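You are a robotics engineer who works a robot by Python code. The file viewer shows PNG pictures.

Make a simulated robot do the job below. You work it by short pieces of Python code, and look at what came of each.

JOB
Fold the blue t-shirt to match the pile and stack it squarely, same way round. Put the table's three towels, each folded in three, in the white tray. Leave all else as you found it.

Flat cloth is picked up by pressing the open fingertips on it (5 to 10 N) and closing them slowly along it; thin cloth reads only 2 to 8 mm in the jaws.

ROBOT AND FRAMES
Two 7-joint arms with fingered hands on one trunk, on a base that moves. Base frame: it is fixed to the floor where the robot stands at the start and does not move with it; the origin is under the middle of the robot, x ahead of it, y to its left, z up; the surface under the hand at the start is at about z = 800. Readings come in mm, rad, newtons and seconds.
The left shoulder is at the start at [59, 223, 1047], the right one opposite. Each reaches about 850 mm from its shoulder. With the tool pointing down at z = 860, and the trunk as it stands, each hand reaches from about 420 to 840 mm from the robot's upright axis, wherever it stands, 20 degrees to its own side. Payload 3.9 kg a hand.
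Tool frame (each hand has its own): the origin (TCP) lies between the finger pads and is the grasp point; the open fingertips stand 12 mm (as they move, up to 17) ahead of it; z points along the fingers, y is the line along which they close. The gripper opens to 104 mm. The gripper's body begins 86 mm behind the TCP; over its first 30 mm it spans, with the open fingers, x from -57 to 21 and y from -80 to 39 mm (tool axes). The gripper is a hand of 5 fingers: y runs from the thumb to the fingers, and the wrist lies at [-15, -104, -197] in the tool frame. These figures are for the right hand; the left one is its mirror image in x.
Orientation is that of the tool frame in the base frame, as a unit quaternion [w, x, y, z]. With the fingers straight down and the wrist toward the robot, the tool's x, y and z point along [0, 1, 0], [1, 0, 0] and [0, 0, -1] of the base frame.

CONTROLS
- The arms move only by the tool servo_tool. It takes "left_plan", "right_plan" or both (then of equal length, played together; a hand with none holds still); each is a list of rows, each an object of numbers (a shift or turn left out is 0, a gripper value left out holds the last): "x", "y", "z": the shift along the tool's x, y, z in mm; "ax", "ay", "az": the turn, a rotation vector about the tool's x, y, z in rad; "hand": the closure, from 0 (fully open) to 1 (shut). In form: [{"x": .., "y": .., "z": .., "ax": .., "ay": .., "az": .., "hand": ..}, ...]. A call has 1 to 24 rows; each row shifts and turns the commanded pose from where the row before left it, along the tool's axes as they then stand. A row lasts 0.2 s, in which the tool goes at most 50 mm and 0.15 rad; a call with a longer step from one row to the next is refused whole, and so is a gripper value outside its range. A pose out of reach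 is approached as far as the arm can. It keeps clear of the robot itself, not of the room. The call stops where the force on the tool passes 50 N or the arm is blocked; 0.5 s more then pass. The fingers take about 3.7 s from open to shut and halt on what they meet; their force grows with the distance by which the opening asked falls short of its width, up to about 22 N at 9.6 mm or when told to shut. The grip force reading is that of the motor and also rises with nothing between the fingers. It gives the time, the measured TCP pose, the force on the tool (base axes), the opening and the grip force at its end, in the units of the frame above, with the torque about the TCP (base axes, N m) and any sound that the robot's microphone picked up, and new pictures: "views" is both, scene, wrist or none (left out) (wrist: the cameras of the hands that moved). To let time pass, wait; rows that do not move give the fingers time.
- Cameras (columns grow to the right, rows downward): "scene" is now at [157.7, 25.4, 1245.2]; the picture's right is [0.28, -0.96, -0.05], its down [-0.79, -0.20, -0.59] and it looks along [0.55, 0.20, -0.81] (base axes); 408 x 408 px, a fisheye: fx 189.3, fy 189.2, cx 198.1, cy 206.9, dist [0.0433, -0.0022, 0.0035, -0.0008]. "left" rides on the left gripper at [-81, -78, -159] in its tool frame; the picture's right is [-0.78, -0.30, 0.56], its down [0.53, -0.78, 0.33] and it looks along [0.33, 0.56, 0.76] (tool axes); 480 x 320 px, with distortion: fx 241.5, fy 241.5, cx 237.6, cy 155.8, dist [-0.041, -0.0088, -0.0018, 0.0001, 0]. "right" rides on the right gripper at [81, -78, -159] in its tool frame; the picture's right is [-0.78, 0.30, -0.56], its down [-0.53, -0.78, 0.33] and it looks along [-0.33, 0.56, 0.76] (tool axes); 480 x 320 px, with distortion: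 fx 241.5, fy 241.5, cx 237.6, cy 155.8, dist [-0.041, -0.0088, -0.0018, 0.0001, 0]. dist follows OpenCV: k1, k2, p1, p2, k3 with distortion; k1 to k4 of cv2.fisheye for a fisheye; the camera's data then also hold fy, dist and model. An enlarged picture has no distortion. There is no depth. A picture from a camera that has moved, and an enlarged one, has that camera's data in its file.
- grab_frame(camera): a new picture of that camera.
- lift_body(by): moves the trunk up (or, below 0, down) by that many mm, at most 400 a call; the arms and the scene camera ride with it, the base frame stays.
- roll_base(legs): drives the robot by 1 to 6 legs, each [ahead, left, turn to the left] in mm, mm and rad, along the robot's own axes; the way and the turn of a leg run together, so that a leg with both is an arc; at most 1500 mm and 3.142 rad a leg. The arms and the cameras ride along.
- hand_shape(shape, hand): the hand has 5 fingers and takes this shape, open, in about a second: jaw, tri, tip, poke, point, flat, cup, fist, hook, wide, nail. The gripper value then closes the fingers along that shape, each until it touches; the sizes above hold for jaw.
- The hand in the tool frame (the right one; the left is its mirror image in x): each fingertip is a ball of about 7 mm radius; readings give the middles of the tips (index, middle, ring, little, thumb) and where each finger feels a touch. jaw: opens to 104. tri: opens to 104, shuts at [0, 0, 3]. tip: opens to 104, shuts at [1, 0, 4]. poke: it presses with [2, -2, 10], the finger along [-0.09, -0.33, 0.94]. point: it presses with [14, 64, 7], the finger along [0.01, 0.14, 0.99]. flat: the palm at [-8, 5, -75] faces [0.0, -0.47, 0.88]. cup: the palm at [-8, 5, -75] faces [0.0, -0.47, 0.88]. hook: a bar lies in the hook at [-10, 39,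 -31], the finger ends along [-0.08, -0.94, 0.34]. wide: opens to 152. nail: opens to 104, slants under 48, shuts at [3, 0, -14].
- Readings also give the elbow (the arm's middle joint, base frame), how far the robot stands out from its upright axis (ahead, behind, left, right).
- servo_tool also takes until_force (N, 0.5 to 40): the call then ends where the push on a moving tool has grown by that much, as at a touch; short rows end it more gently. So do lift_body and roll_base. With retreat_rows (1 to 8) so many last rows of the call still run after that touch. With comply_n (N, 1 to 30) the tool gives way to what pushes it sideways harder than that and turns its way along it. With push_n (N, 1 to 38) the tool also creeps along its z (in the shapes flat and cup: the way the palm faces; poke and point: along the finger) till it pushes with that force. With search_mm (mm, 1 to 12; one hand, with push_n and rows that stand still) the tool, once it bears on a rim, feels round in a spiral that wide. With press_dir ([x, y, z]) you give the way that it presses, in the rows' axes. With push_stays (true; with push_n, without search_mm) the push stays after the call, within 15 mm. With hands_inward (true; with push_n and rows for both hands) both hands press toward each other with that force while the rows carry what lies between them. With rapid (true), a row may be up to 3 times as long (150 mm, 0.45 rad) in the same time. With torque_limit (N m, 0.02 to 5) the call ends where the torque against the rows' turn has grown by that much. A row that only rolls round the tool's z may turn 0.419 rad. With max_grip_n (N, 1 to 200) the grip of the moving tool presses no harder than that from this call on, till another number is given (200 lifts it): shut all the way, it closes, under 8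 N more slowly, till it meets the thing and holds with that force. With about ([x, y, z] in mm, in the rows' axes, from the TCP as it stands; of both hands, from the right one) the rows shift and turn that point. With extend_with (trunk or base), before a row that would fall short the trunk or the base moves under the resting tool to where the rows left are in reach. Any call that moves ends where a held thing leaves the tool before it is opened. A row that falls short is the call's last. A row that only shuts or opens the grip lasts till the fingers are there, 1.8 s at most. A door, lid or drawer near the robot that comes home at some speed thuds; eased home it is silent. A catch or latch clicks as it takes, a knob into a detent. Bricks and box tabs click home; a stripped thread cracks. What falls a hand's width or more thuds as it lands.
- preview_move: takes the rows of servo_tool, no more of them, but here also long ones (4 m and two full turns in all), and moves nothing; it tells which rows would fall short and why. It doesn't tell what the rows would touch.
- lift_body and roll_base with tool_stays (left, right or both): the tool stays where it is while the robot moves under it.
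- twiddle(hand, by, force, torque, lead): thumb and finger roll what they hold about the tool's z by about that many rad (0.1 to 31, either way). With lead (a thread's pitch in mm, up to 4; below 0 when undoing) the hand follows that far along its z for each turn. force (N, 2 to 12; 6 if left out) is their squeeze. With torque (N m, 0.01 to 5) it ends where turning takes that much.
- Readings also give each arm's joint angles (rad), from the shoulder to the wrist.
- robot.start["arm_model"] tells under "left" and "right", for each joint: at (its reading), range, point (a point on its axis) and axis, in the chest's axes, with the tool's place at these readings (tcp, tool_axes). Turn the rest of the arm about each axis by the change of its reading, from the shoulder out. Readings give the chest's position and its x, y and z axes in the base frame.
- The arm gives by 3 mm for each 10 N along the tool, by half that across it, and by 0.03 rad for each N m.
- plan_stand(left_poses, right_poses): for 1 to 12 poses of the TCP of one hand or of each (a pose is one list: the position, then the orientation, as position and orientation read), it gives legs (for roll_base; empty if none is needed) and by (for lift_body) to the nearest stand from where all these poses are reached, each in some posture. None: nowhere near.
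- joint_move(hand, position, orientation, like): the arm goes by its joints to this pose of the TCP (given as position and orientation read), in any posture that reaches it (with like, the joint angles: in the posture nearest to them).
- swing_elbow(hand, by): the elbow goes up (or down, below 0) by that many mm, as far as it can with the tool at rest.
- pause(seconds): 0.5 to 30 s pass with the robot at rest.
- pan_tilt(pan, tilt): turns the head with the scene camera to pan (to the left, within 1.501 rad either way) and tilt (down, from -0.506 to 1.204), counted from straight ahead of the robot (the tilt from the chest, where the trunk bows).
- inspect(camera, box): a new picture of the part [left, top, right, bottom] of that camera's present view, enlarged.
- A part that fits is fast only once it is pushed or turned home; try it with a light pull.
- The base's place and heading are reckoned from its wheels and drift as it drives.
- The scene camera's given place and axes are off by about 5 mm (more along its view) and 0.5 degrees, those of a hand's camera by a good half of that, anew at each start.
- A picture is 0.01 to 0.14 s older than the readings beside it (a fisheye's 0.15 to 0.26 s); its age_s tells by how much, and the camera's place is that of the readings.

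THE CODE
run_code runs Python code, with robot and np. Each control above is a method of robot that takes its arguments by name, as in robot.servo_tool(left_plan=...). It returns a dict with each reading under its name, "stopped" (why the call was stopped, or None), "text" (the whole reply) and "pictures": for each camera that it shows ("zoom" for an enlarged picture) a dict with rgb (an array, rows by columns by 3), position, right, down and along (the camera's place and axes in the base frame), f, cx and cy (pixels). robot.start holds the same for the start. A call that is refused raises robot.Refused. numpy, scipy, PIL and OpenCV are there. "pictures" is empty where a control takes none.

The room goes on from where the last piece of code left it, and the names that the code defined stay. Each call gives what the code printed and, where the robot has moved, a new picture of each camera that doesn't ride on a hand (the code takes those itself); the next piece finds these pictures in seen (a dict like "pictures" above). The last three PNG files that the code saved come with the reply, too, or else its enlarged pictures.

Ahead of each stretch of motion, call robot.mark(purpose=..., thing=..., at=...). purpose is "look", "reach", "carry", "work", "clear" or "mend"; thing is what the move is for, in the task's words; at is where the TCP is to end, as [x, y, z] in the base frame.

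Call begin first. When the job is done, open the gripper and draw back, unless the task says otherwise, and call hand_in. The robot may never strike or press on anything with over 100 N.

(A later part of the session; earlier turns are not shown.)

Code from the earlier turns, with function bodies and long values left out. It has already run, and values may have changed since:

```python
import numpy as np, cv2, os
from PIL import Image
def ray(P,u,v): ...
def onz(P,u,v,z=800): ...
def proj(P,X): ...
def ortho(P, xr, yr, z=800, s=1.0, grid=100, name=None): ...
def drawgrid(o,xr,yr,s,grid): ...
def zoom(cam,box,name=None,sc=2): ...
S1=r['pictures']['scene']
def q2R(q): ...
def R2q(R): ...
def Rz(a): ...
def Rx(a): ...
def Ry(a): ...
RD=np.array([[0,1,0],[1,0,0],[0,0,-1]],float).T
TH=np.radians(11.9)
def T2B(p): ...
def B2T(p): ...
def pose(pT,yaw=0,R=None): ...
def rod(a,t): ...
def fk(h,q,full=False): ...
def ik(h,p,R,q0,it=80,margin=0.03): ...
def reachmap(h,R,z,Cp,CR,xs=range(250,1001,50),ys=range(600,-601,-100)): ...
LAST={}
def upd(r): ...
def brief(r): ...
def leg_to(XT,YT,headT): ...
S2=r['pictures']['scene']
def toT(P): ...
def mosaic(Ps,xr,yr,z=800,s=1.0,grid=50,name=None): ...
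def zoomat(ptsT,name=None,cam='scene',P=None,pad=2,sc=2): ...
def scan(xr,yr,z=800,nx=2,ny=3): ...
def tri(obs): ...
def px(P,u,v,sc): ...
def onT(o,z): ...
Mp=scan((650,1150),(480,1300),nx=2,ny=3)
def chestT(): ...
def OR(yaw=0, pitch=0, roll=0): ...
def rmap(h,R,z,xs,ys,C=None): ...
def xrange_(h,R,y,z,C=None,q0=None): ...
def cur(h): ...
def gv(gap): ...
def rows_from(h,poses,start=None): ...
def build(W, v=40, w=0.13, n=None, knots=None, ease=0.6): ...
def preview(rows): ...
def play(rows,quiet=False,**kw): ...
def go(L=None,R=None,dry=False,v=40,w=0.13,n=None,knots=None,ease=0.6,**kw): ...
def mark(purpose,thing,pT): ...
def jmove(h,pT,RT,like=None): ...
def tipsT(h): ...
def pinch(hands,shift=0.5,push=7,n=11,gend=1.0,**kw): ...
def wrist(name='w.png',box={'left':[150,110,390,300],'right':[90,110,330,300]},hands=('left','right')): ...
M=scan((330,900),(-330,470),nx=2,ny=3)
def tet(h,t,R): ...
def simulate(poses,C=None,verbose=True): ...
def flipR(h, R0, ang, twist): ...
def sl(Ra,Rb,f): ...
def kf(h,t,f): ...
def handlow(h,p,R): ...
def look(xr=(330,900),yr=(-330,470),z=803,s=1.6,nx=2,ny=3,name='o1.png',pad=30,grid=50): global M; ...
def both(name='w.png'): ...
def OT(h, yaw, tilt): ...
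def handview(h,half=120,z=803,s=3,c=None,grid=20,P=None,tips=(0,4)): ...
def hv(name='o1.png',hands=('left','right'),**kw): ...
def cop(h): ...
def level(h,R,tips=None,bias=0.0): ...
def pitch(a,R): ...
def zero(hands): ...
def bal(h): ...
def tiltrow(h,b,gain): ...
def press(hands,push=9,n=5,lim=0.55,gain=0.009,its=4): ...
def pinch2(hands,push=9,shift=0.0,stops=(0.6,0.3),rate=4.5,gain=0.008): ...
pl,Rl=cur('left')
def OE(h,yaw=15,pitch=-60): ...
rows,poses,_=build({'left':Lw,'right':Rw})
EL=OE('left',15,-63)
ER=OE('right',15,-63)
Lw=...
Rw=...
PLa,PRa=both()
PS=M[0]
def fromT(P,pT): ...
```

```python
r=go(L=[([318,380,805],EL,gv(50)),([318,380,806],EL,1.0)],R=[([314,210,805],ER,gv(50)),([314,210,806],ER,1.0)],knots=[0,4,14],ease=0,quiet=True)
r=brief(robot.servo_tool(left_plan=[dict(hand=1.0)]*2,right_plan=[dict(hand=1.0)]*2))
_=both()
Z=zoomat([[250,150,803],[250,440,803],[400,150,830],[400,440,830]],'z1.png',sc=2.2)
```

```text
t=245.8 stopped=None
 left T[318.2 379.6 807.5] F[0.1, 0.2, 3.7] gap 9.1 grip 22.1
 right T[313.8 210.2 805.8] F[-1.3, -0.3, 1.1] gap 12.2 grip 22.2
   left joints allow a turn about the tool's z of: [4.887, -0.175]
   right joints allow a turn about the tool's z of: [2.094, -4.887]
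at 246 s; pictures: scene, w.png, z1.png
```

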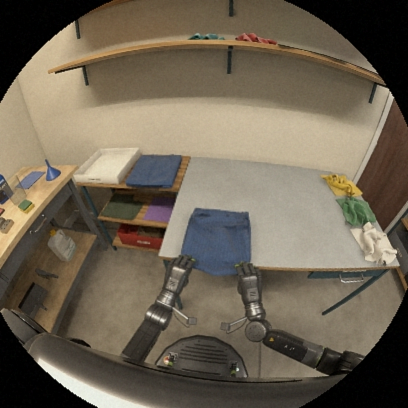

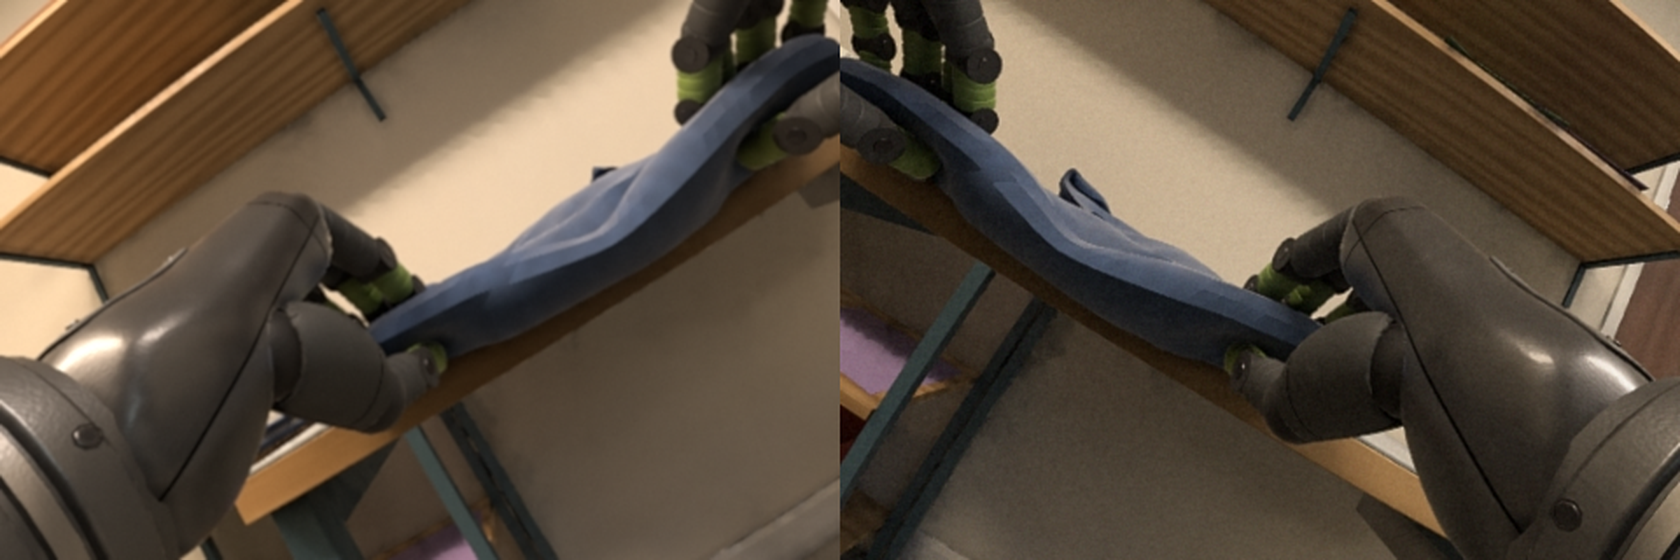

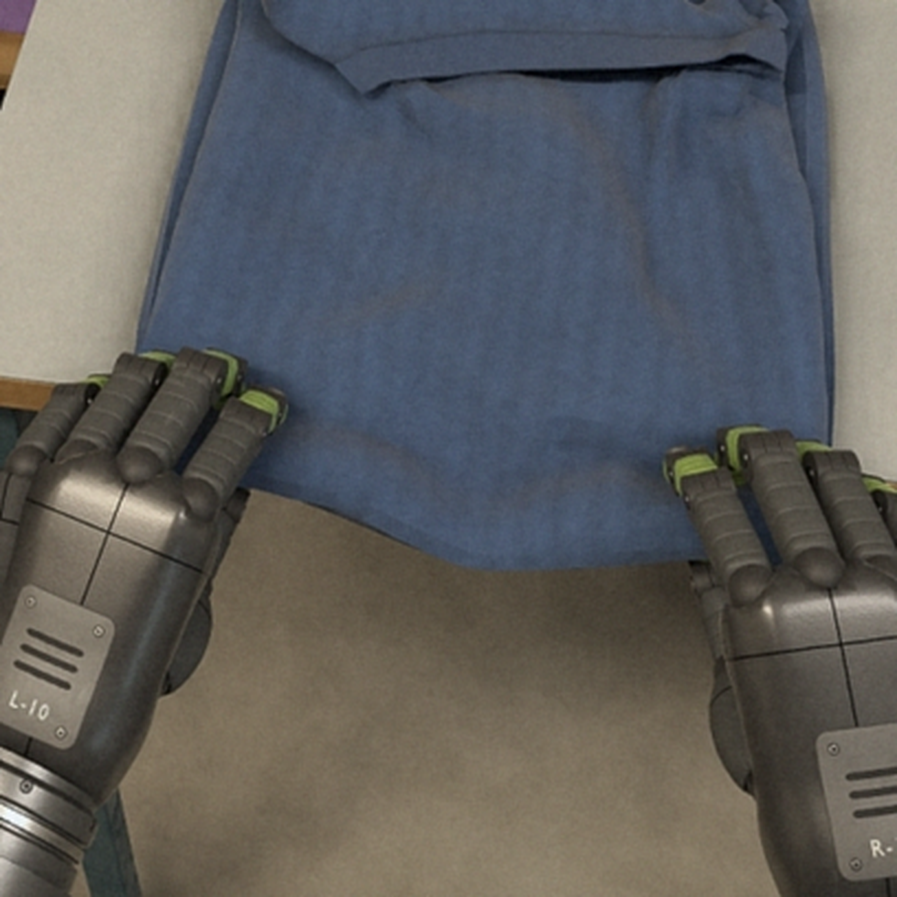

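```python
EL2=OE('left',15,-45);ER2=OE('right',15,-45)
Lw=[([322,381,850],EL),([410,383,1020],sl(EL,EL2,.6)),([480,383,1205],EL2)];Rw=[([318,209,850],ER),([408,207,1020],sl(ER,ER2,.6)),([478,207,1205],ER2)]
go(L=Lw,R=Rw,dry=True,v=28)
mark('carry','blue t-shirt',[480,383,1205])
r=go(L=Lw,R=Rw,v=28)
r=upd(robot.pause(seconds=1.0))
PLa,PRa=both()
Z=zoomat([[480,100,1210],[480,490,1210],[480,100,820],[480,490,820]],'z1.png',sc=2.2)
```

```text
18 rows: every row is in reach
left fingertips at the last pose, as now bent (base frame): [[405.0, 470.0, 1209.0], [405.0, 487.0, 1209.0], [403.0, 504.0, 1209.0], [393.0, 519.0, 1217.0], [390.0, 476.0, 1198.0]]
right fingertips at the last pose, as now bent (base frame): [[433.0, 316.0, 1214.0], [440.0, 298.0, 1213.0], [445.0, 282.0, 1213.0], [443.0, 265.0, 1223.0], [421.0, 305.0, 1203.0]]
t=250.7 stopped=None
 left T[ 482.5  385.  1202.3] F[-0.3, -0.1, -0.9] gap 6.1 grip 22.3
 right T[ 477.6  208.9 1205.2] F[-0.8, 0.0, -1.0] gap 10.6 grip 21.8
   left joints allow a turn about the tool's z of: [3.84, -1.396]
   right joints allow a turn about the tool's z of: [1.222, -3.84]
at 252 s; pictures: scene, w.png, z1.png
```

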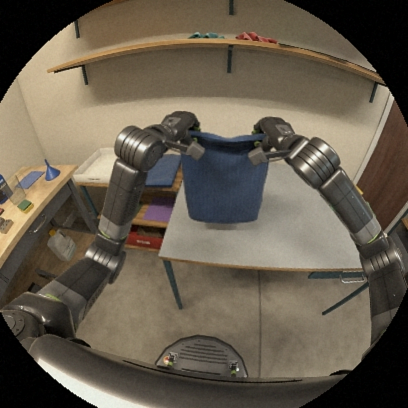

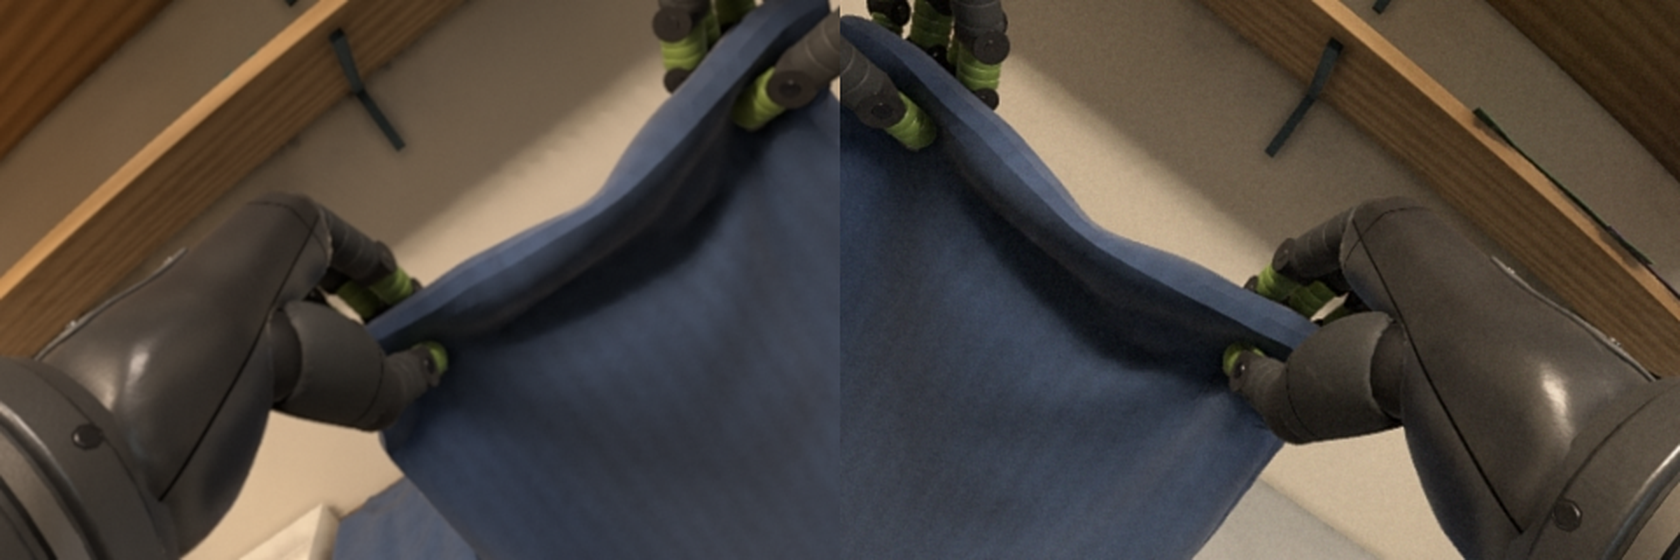

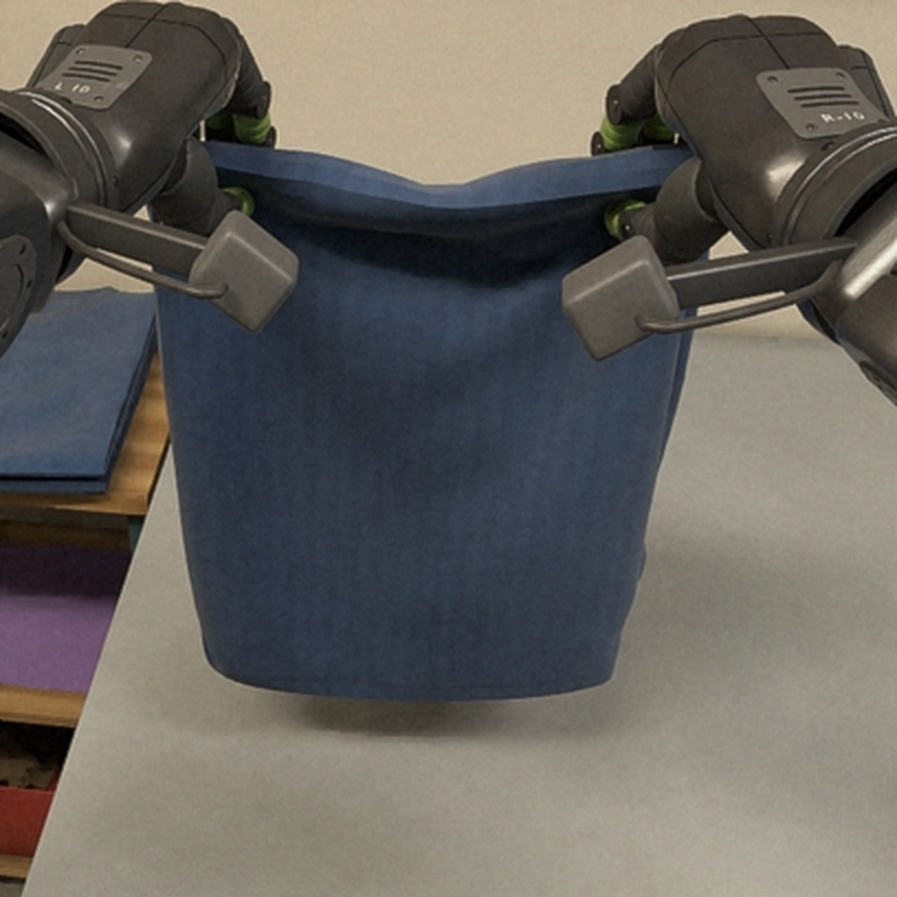

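```python
def onX(o,X):
    P=toT(o[0]);w=ray(P,o[1],o[2]);p=np.array(P['position']);return np.round(p+w*(X-p[0])/w[0])
print('bracket',[onX(px(S2,u_,v_,3),1105) for u_,v_ in[(603,213),(603,143),(218,260),(1060,287)]])
print('shelf front',[onX(px(S2,600,125,3),X) for X in(850,900)])
def chest_at(X0,Y0,hd,dz=0):
    R=Rz(np.radians(hd));return (np.array([X0,Y0,1208.5])+R@[-23,0,0],R@Ry(0.02))
C=chest_at(330,860,-8)
for X,z,pt in[(1030,1200,-45),(900,1000,-55),(775,852,-60),(700,850,-60)]:
    simulate({'left':[(np.array([X,781,z]),OE('left',15,pt),None)],'right':[(np.array([X,605,z]),OE('right',15,pt),None)]},C)
Mw=[S2,seen['scene']]
a=drawgrid(mosaic([seen['scene']],(-300,1150),(400,1700),870,0.7,None),(-300,1150),(400,1700),0.7,100)
b=drawgrid(mosaic([S1],(-300,1150),(400,1700),870,0.7,None),(-300,1150),(400,1700),0.7,100)
Image.fromarray(np.hstack([a,b])).save('o1.png')
```

```text
bracket [array([1105.,  292., 1346.]), array([1105.,  292., 1477.]), array([1105., 1183., 1342.]), array([1105., -608., 1354.])]
shelf front [array([ 850.,  260., 1490.]), array([ 900.,  268., 1494.])]
left max err 0.1 0.000 min elbow z 1068 min wrist z 1266 end elbow [ 665. 1013. 1068.] end wrist [ 828.  851. 1266.] q [ 1.09 -0.05 -0.47  1.39 -0.1  -1.04  0.46]
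right max err 0.1 0.000 min elbow z 1158 min wrist z 1266 end elbow [ 565.  430. 1158.] end wrist [ 828.  535. 1266.] q [ 1.37  0.59 -0.98  1.29  0.89 -0.56  0.33]
left max err 0.0 0.000 min elbow z 901 min wrist z 1028 end elbow [ 479. 1030.  901.] end wrist [ 690.  853. 1028.] q [ 0.31 -0.07 -0.52  1.79 -0.72 -0.63  0.7 ]
right max err 0.0 0.000 min elbow z 996 min wrist z 1028 end elbow [416. 407. 996.] end wrist [ 690.  533. 1028.] q [ 0.52  0.74 -0.66  1.77 -0.23 -0.25  1.09]
left max err 0.1 0.000 min elbow z 912 min wrist z 860 end elbow [287. 967. 912.] end wrist [563. 853. 860.] q [-0.28 -0.36 -0.28  1.66 -0.01  0.26 -0.41]
right max err 0.0 0.000 min elbow z 885 min wrist z 860 end elbow [269. 599. 885.] end wrist [563. 533. 860.] q [-0.16  0.13  0.09  1.73 -1.14  0.49  1.3 ]
left max err 0.1 0.000 min elbow z 890 min wrist z 858 end elbow [ 296. 1085.  890.] end wrist [488. 853. 858.] q [-0.27  0.03 -0.74  1.77 -2.01 -0.62  1.82]
right max err 0.0 0.000 min elbow z 988 min wrist z 858 end elbow [249. 401. 988.] end wrist [488. 533. 858.] q [-0.2   0.87 -0.6   1.88 -2.06 -0.58  2.65]
at 252 s; pictures: o1.png
```

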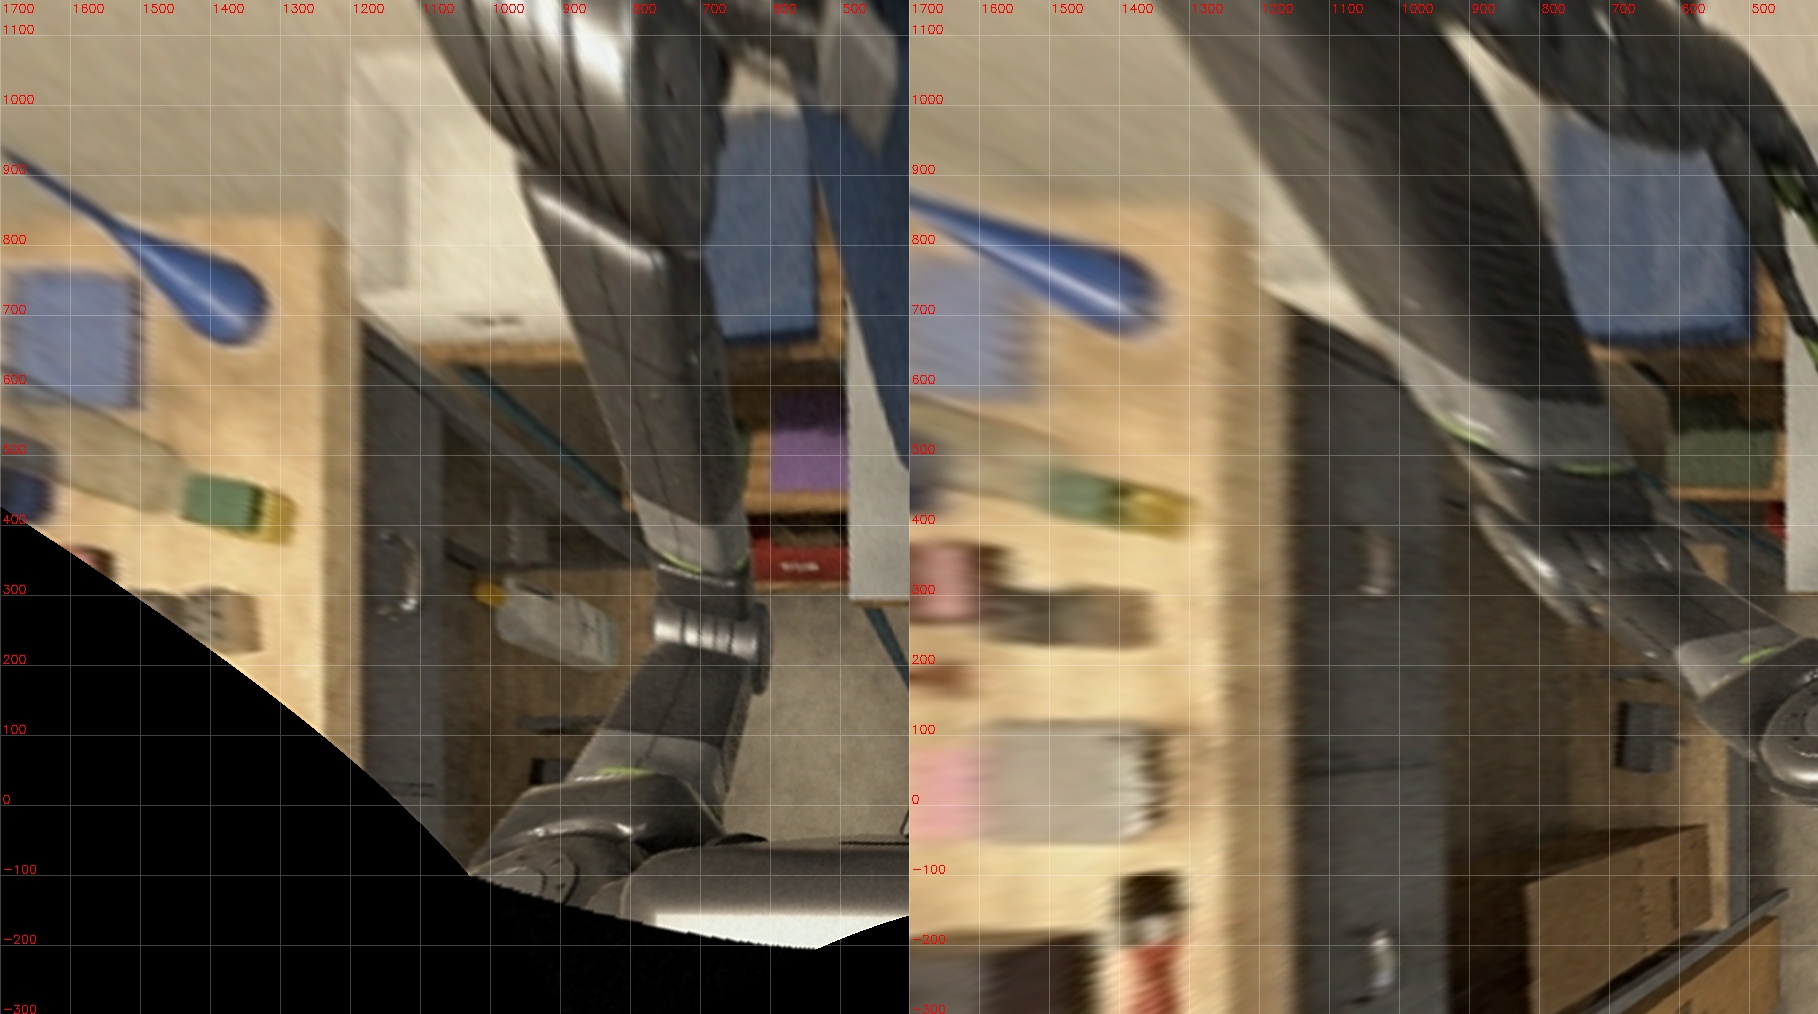

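```python
def basepose():
    x,y,h=LAST['robot x, y, heading'];p=B2T([x,y,0]);return p,h-TH
def legs_via(pts):
    x,y,h=LAST['robot x, y, heading'];out=[]
    for XT,YT,hd in pts:
        t=T2B([XT,YT,0]);d=t-np.array([x,y,0]);dt=TH+np.radians(hd)-h
        v=Rz(-(h+dt/2))@d/np.sinc(dt/2/np.pi);out.append([float(v[0]),float(v[1]),float(dt)]);x,y,h=t[0],t[1],h+dt
    return out
def pre(p,R,goal):
    # pose to hold now so that it becomes (p,R) once the base stands at goal
    b,h=basepose();Q=Rz(h-np.radians(goal[2]))
    return b+Q@(np.array(p,float)-[goal[0],goal[1],0]),Q@R
goal=(285,845,-7)
Q=Rz(np.radians(2));c=np.array([860,693,1215.])
Lw=[pre(c+Q@[0,88,0],Q@EL2,goal)];Rw=[pre(c+Q@[0,-88,0],Q@ER2,goal)]
go(L=Lw,R=Rw,dry=True,v=20)
mark('carry','blue t-shirt',c+[0,88,0])
r=go(L=Lw,R=Rw,v=20);print(B2T(r['left_elbow']),B2T(r['right_elbow']),r['stands out'])
r=brief(robot.roll_base(legs=legs_via([(-40,835,-3)])));print(B2T(r['left_elbow']),r['stands out'],basepose())
Image.fromarray(r['pictures']['scene']['rgb']).resize((1224,1224),Image.LANCZOS).save('s1.png')
```

```text
6 rows: every row is in reach
left fingertips at the last pose, as now bent (base frame): [[419.0, 381.0, 1221.0], [415.0, 398.0, 1220.0], [409.0, 414.0, 1220.0], [399.0, 427.0, 1229.0], [403.0, 384.0, 1210.0]]
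right fingertips at the last pose, as now bent (base frame): [[474.0, 235.0, 1224.0], [482.0, 218.0, 1223.0], [488.0, 202.0, 1223.0], [491.0, 185.0, 1232.0], [463.0, 221.0, 1213.0]]
t=254.4 stopped=None
 left T[ 476.6  292.2 1215.3] F[-0.2, 0.1, -0.7] gap 6.1 grip 21.4
 right T[ 501.8  118.5 1215.2] F[-0.9, -0.1, -1.3] gap 10.6 grip 21.8
   left joints allow a turn about the tool's z of: [4.014, -1.222]
   right joints allow a turn about the tool's z of: [1.571, -3.316]
[ 214.56631103  552.63215449 1080.        ] [ 126.92054686 -168.79921441 1135.        ] [640.0, 350.0, 330.0, 540.0]
t=258.2 stopped=None
 left T[ 533.8  817.8 1215.1] F[0.3, 0.1, -0.6] gap 6.1 grip 21.9
 right T[ 554.6  643.3 1215.1] F[-0.9, -0.3, -1.1] gap 10.6 grip 21.2
[ 280.08034108 1086.59836303 1080.        ] [640.0, 350.0, 330.0, 540.0] (array([-40.98090152, 831.21406732,   0.        ]), np.float64(-0.04169418098732522))
at 259 s; pictures: scene, s1.png
```

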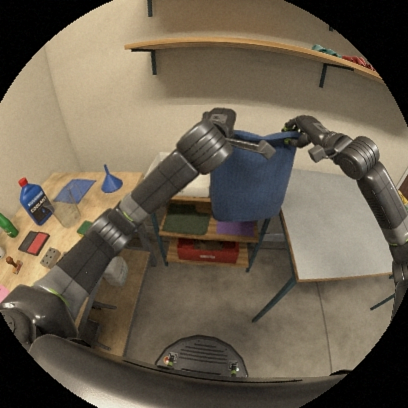

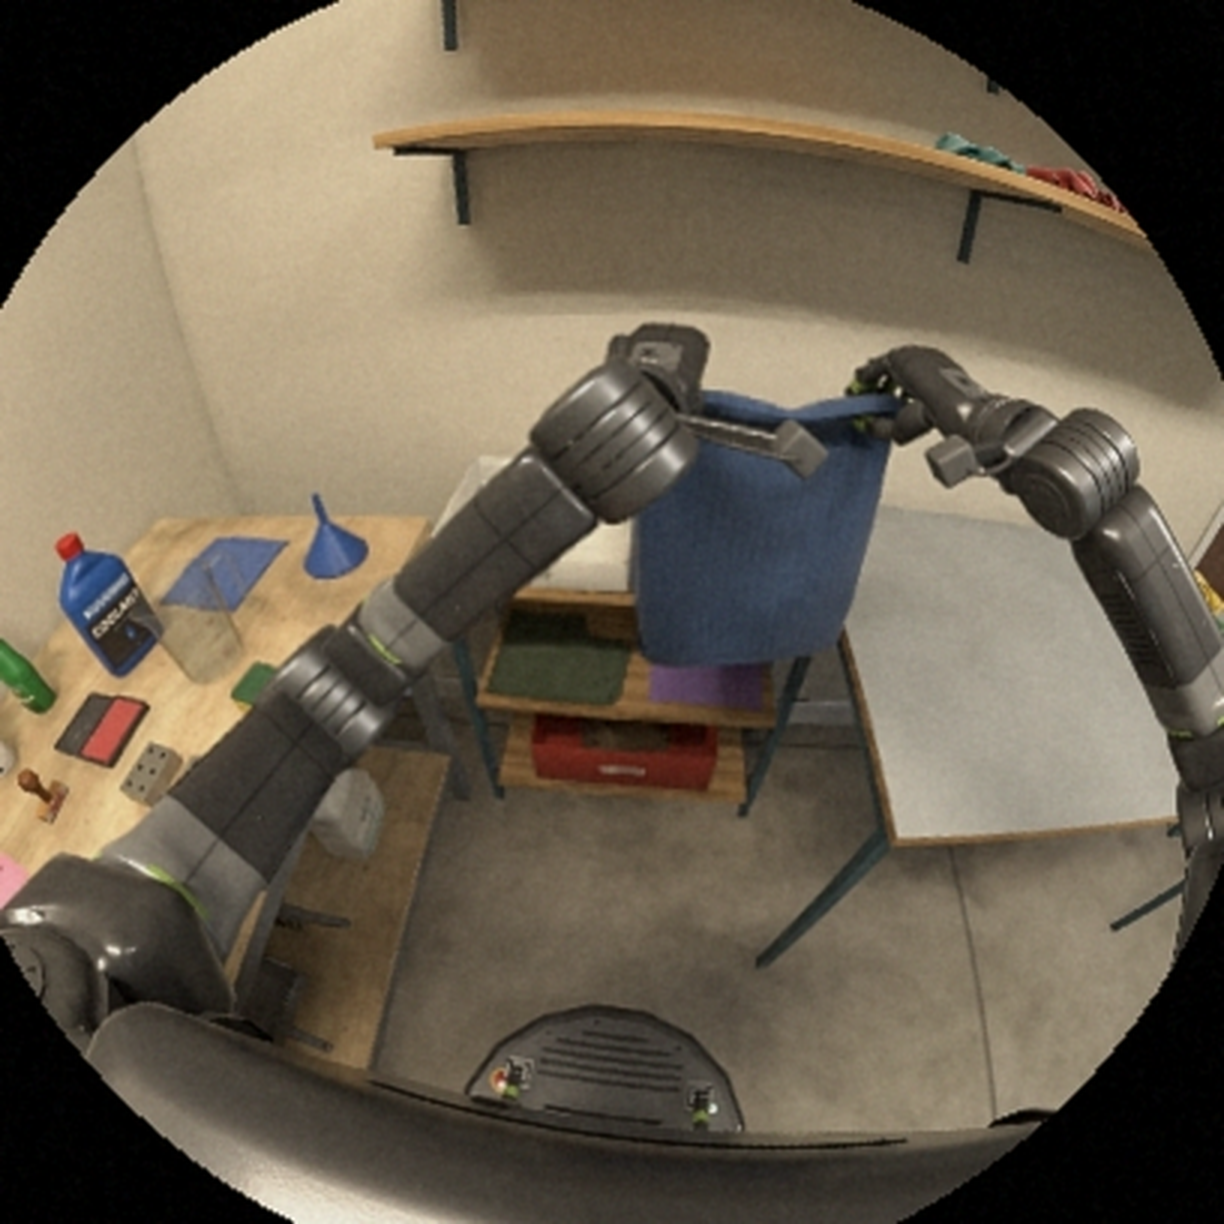

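```python
M=scan((280,1130),(200,1250),800,2,2)
a=drawgrid(mosaic(M,(200,1200),(200,1400),800,0.8,None),(200,1200),(200,1400),0.8,50)
b=drawgrid(mosaic(M,(-200,800),(300,1400),0,0.8,None),(-200,800),(300,1400),0.8,50)
Image.fromarray(np.hstack([a,b])).save('o1.png')
```

```text
at 262 s; pictures: o1.png
```

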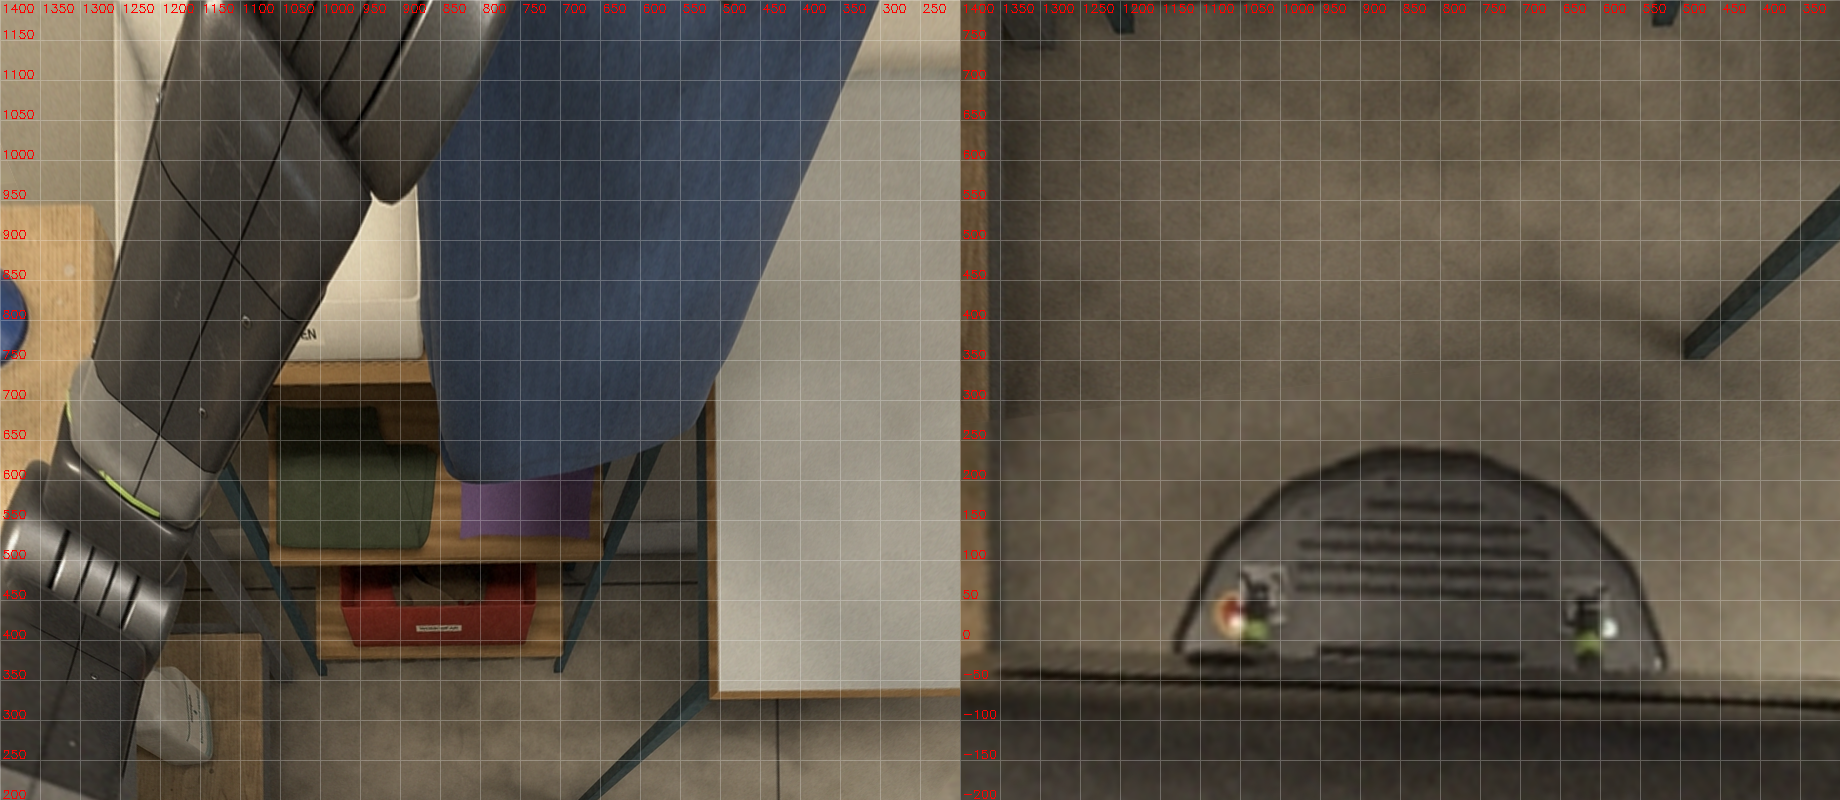

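```python
t0=LAST['clock']
r=brief(robot.roll_base(legs=legs_via([(285,838,-7)])));print(B2T(r['left_elbow']),r['stands out'],basepose())
M=scan((680,1130),(450,1000),800,2,2)
a=drawgrid(mosaic(M,(680,1150),(450,950),822,1.8,None),(680,1150),(450,950),1.8,25)
b=drawgrid(mosaic(Mp,(680,1150),(450,950),822,1.8,None),(680,1150),(450,950),1.8,25)
Image.fromarray(np.hstack([a,b])).save('o1.png')
Image.fromarray(M[0]['rgb']).resize((1224,1224),Image.LANCZOS).save('s1.png')
```

```text
t=265.5 stopped=None
 left T[ 855.7  781.9 1215.3] F[0.5, 0.0, -0.4] gap 6.1 grip 21.6
 right T[ 862.2  606.5 1215.6] F[-1.0, -0.2, -1.1] gap 10.6 grip 22.1
[ 623.90842203 1069.32842519 1080.        ] [640.0, 350.0, 330.0, 540.0] (array([282.31924097, 845.0454758 ,   0.        ]), np.float64(-0.11669418098732523))
at 269 s; pictures: scene, o1.png, s1.png
```

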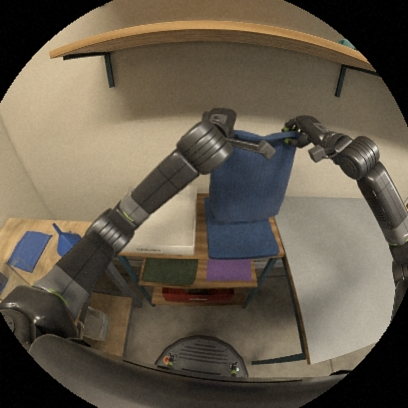

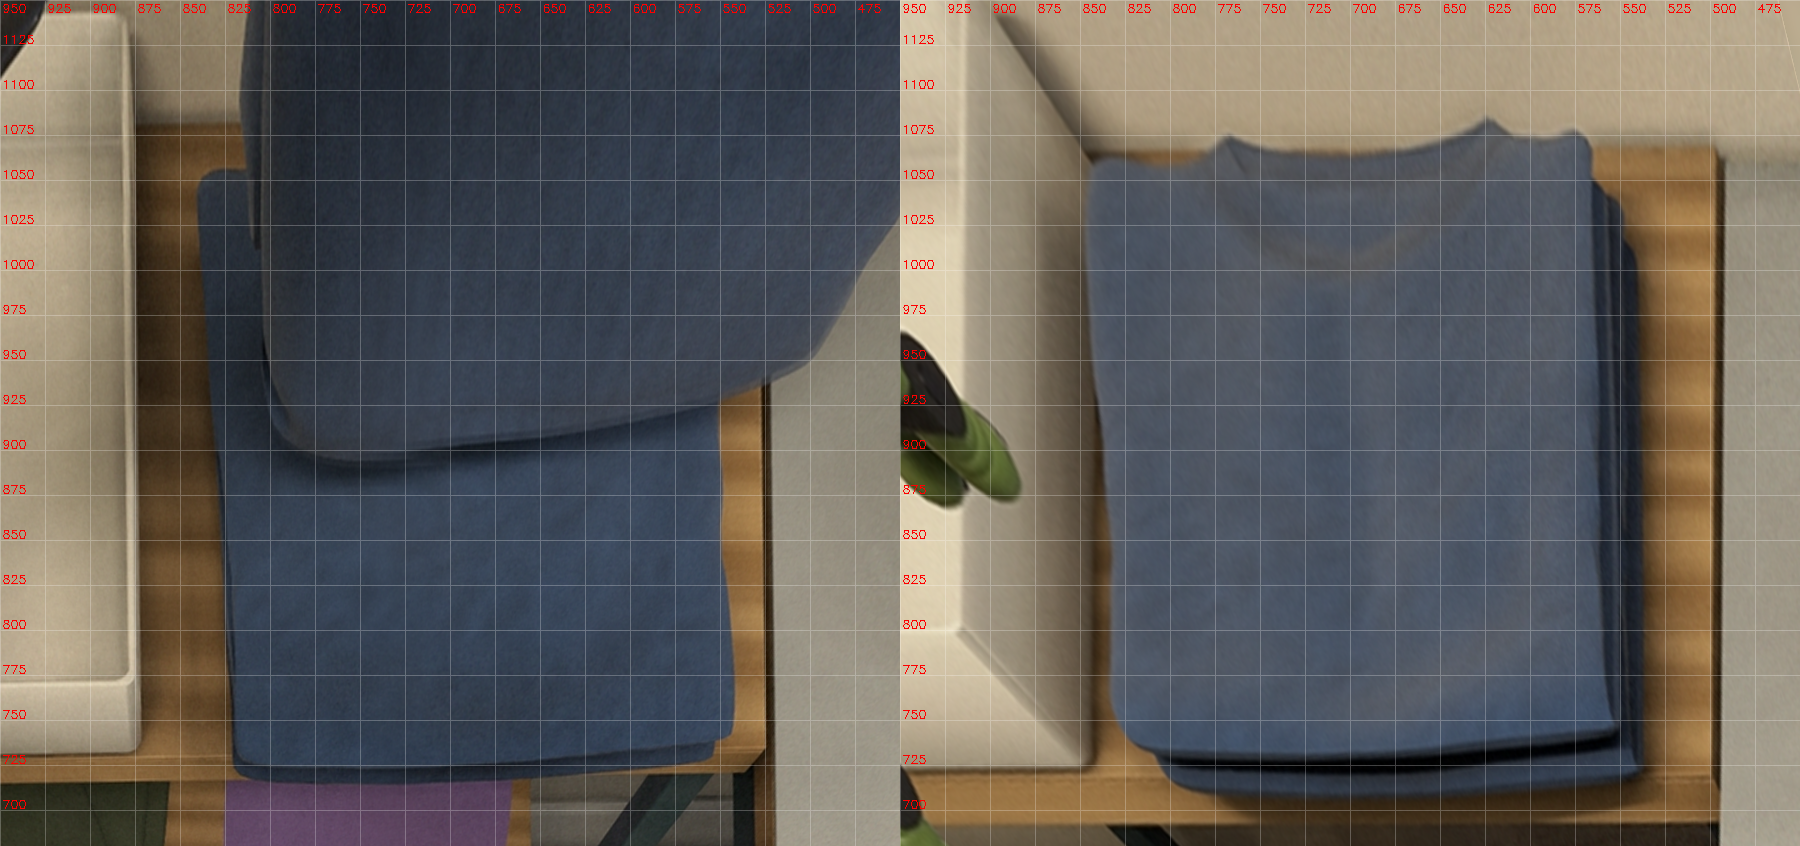

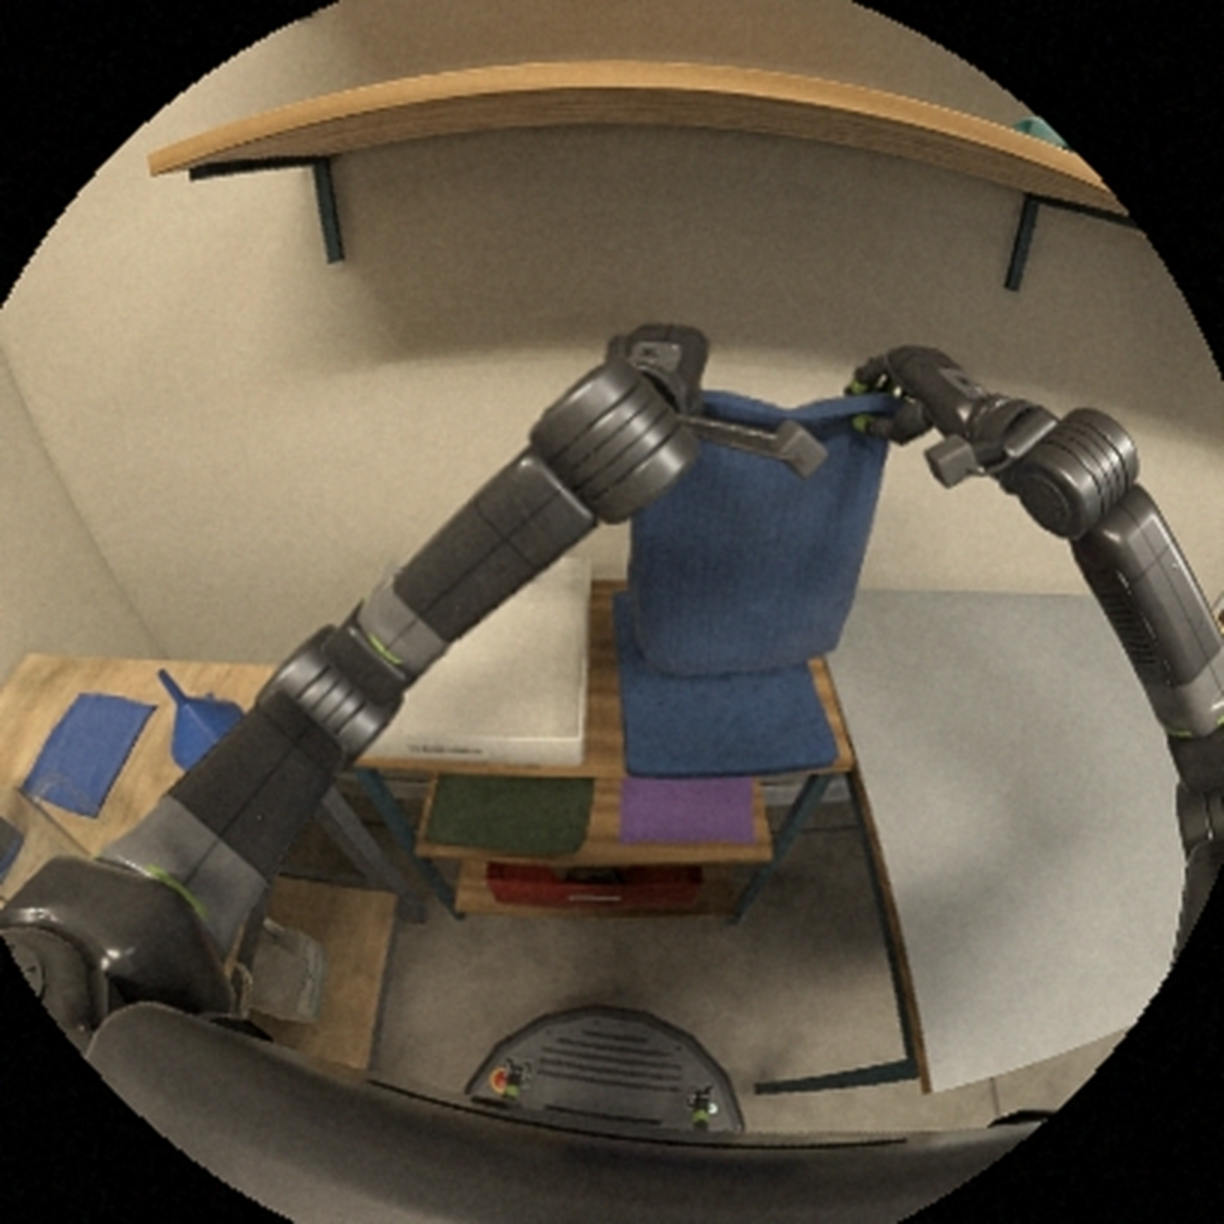

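```python
PH=np.radians(3.5);Q=Rz(PH)
def onpile(X,z,pt,dy=0,half=88):
    c=np.array([X,682+dy+(X-728)*np.tan(PH),z])
    return (c+Q@[0,half,0],Q@OE('left',15,pt)),(c+Q@[0,-half,0],Q@OE('right',15,pt))
a=onpile(1062,1170,-62)
go(L=[a[0]],R=[a[1]],dry=True,v=25)
mark('carry','blue t-shirt',a[0][0])
r=go(L=[a[0]],R=[a[1]],v=25);print(B2T(r['left_elbow']),B2T(r['right_elbow']))
Z=zoomat([[1000,500,820],[1000,880,820],[1060,500,1200],[1060,880,1200]],'z1.png',sc=2.4)
_=both()
```

```text
10 rows: every row is in reach
left fingertips at the last pose, as now bent (base frame): [[882.0, 987.0, 1179.0], [880.0, 1004.0, 1178.0], [875.0, 1020.0, 1176.0], [864.0, 1034.0, 1183.0], [869.0, 991.0, 1164.0]]
right fingertips at the last pose, as now bent (base frame): [[924.0, 834.0, 1182.0], [932.0, 817.0, 1180.0], [936.0, 801.0, 1178.0], [935.0, 782.0, 1185.0], [916.0, 824.0, 1167.0]]
t=275.2 stopped=None
 left T[1057.3  790.4 1170.1] F[0.6, 0.3, -0.3] gap 5.7 grip 22.3
 right T[1068.2  614.  1169.6] F[-0.9, -0.2, -1.4] gap 10.6 grip 21.8
   left joints allow a turn about the tool's z of: [1.92, -1.396]
   right joints allow a turn about the tool's z of: [0.0, -0.524]
[ 625.24298386 1046.56400241 1084.        ] [ 560.49357144  472.58010577 1174.        ]
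at 276 s; pictures: scene, z1.png, w.png
```

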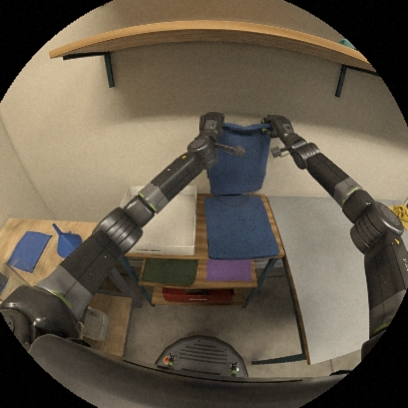

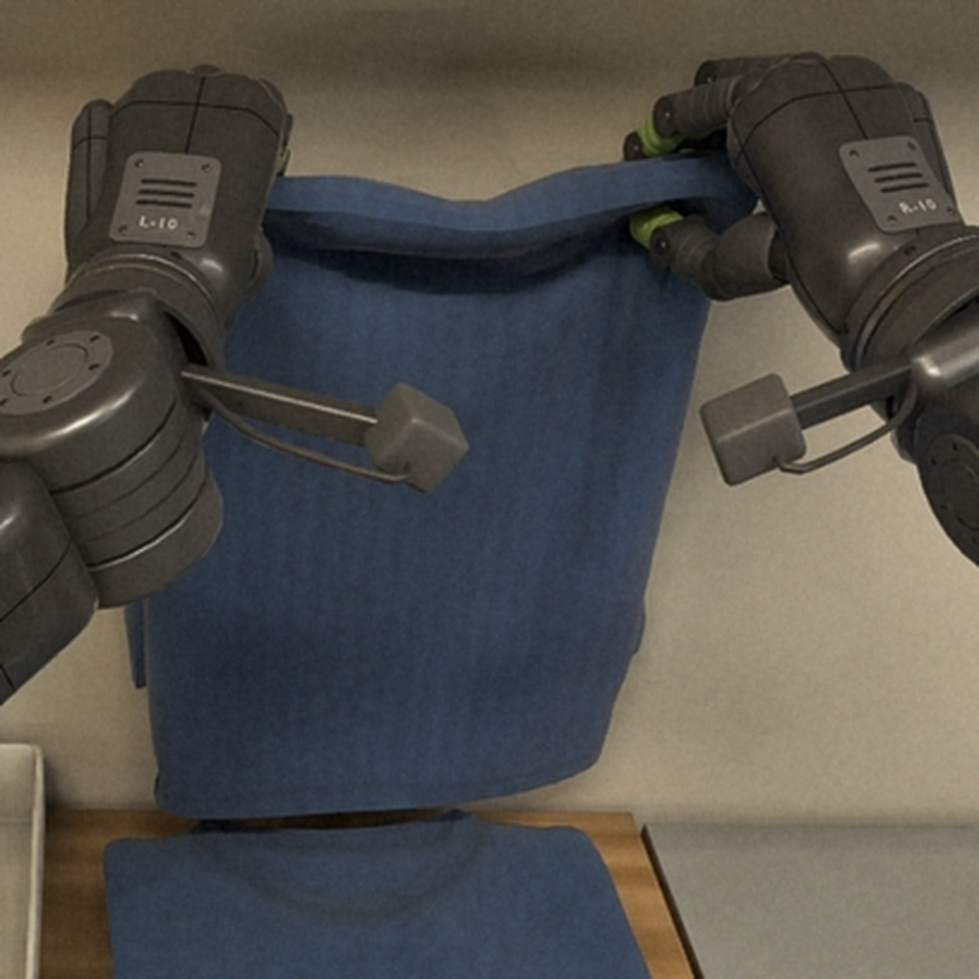

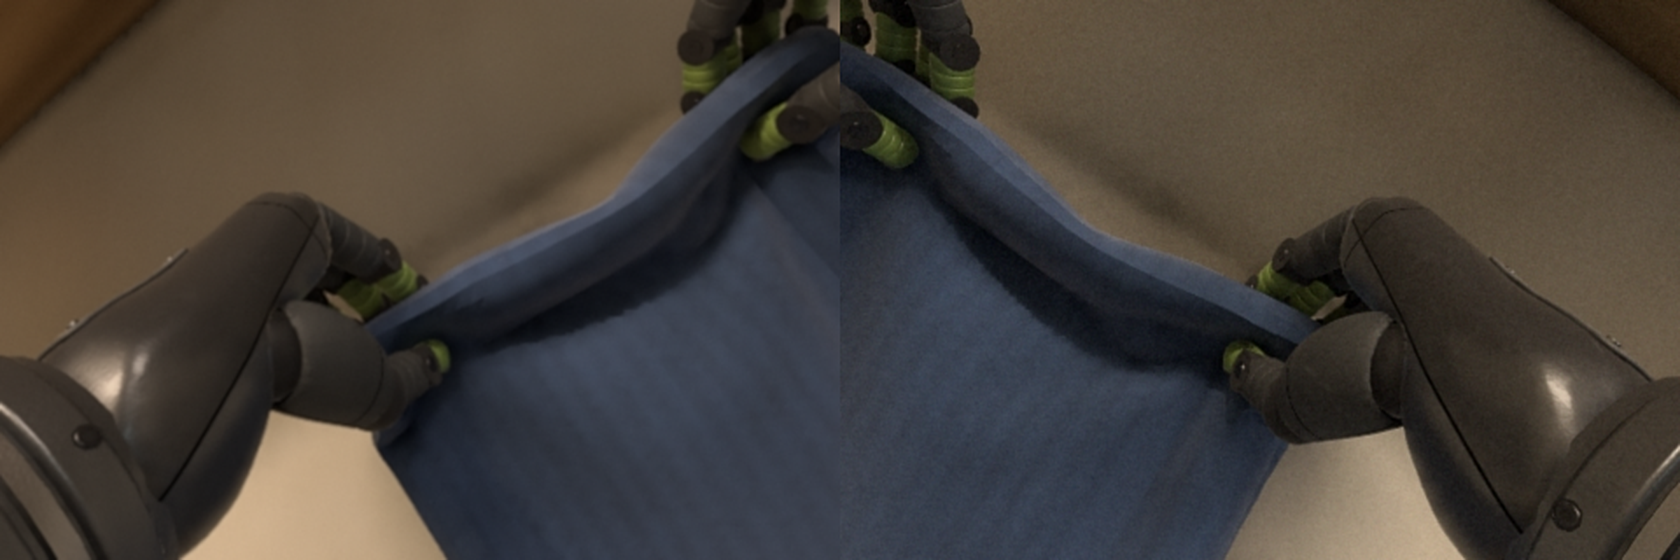

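```python
pts=[onpile(1052,1135,-62),onpile(1005,1108,-62),onpile(930,1055,-62)]
go(L=[p[0] for p in pts],R=[p[1] for p in pts],dry=True,v=20)
mark('carry','blue t-shirt',onpile(755,855,-60)[0][0])
r=go(L=[p[0] for p in pts],R=[p[1] for p in pts],v=20);print(B2T(r['left_elbow']),B2T(r['right_elbow']))
Z=zoomat([[900,500,820],[900,880,820],[1100,500,820],[930,500,1100],[930,880,1100]],'z1.png',sc=2.4)
_=both()
```

```text
11 rows: every row is in reach
left fingertips at the last pose, as now bent (base frame): [[754.0, 948.0, 1064.0], [752.0, 968.0, 1063.0], [747.0, 984.0, 1061.0], [736.0, 999.0, 1067.0], [741.0, 954.0, 1049.0]]
right fingertips at the last pose, as now bent (base frame): [[795.0, 800.0, 1067.0], [804.0, 783.0, 1066.0], [807.0, 766.0, 1064.0], [807.0, 747.0, 1070.0], [787.0, 789.0, 1053.0]]
t=278.7 stopped=None
 left T[ 924.3  782.6 1054.3] F[0.2, 0.6, -0.7] gap 5.7 grip 22.1
 right T[ 934.1  607.7 1054.6] F[-0.4, 0.4, -1.1] gap 10.6 grip 22.3
   left joints allow a turn about the tool's z of: [2.094, -1.047]
   right joints allow a turn about the tool's z of: [0.524, -5.061]
[ 548.97563855 1087.16316544  972.        ] [440.95025227 443.60779414 991.        ]
at 282 s; pictures: scene, z1.png, w.png
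```

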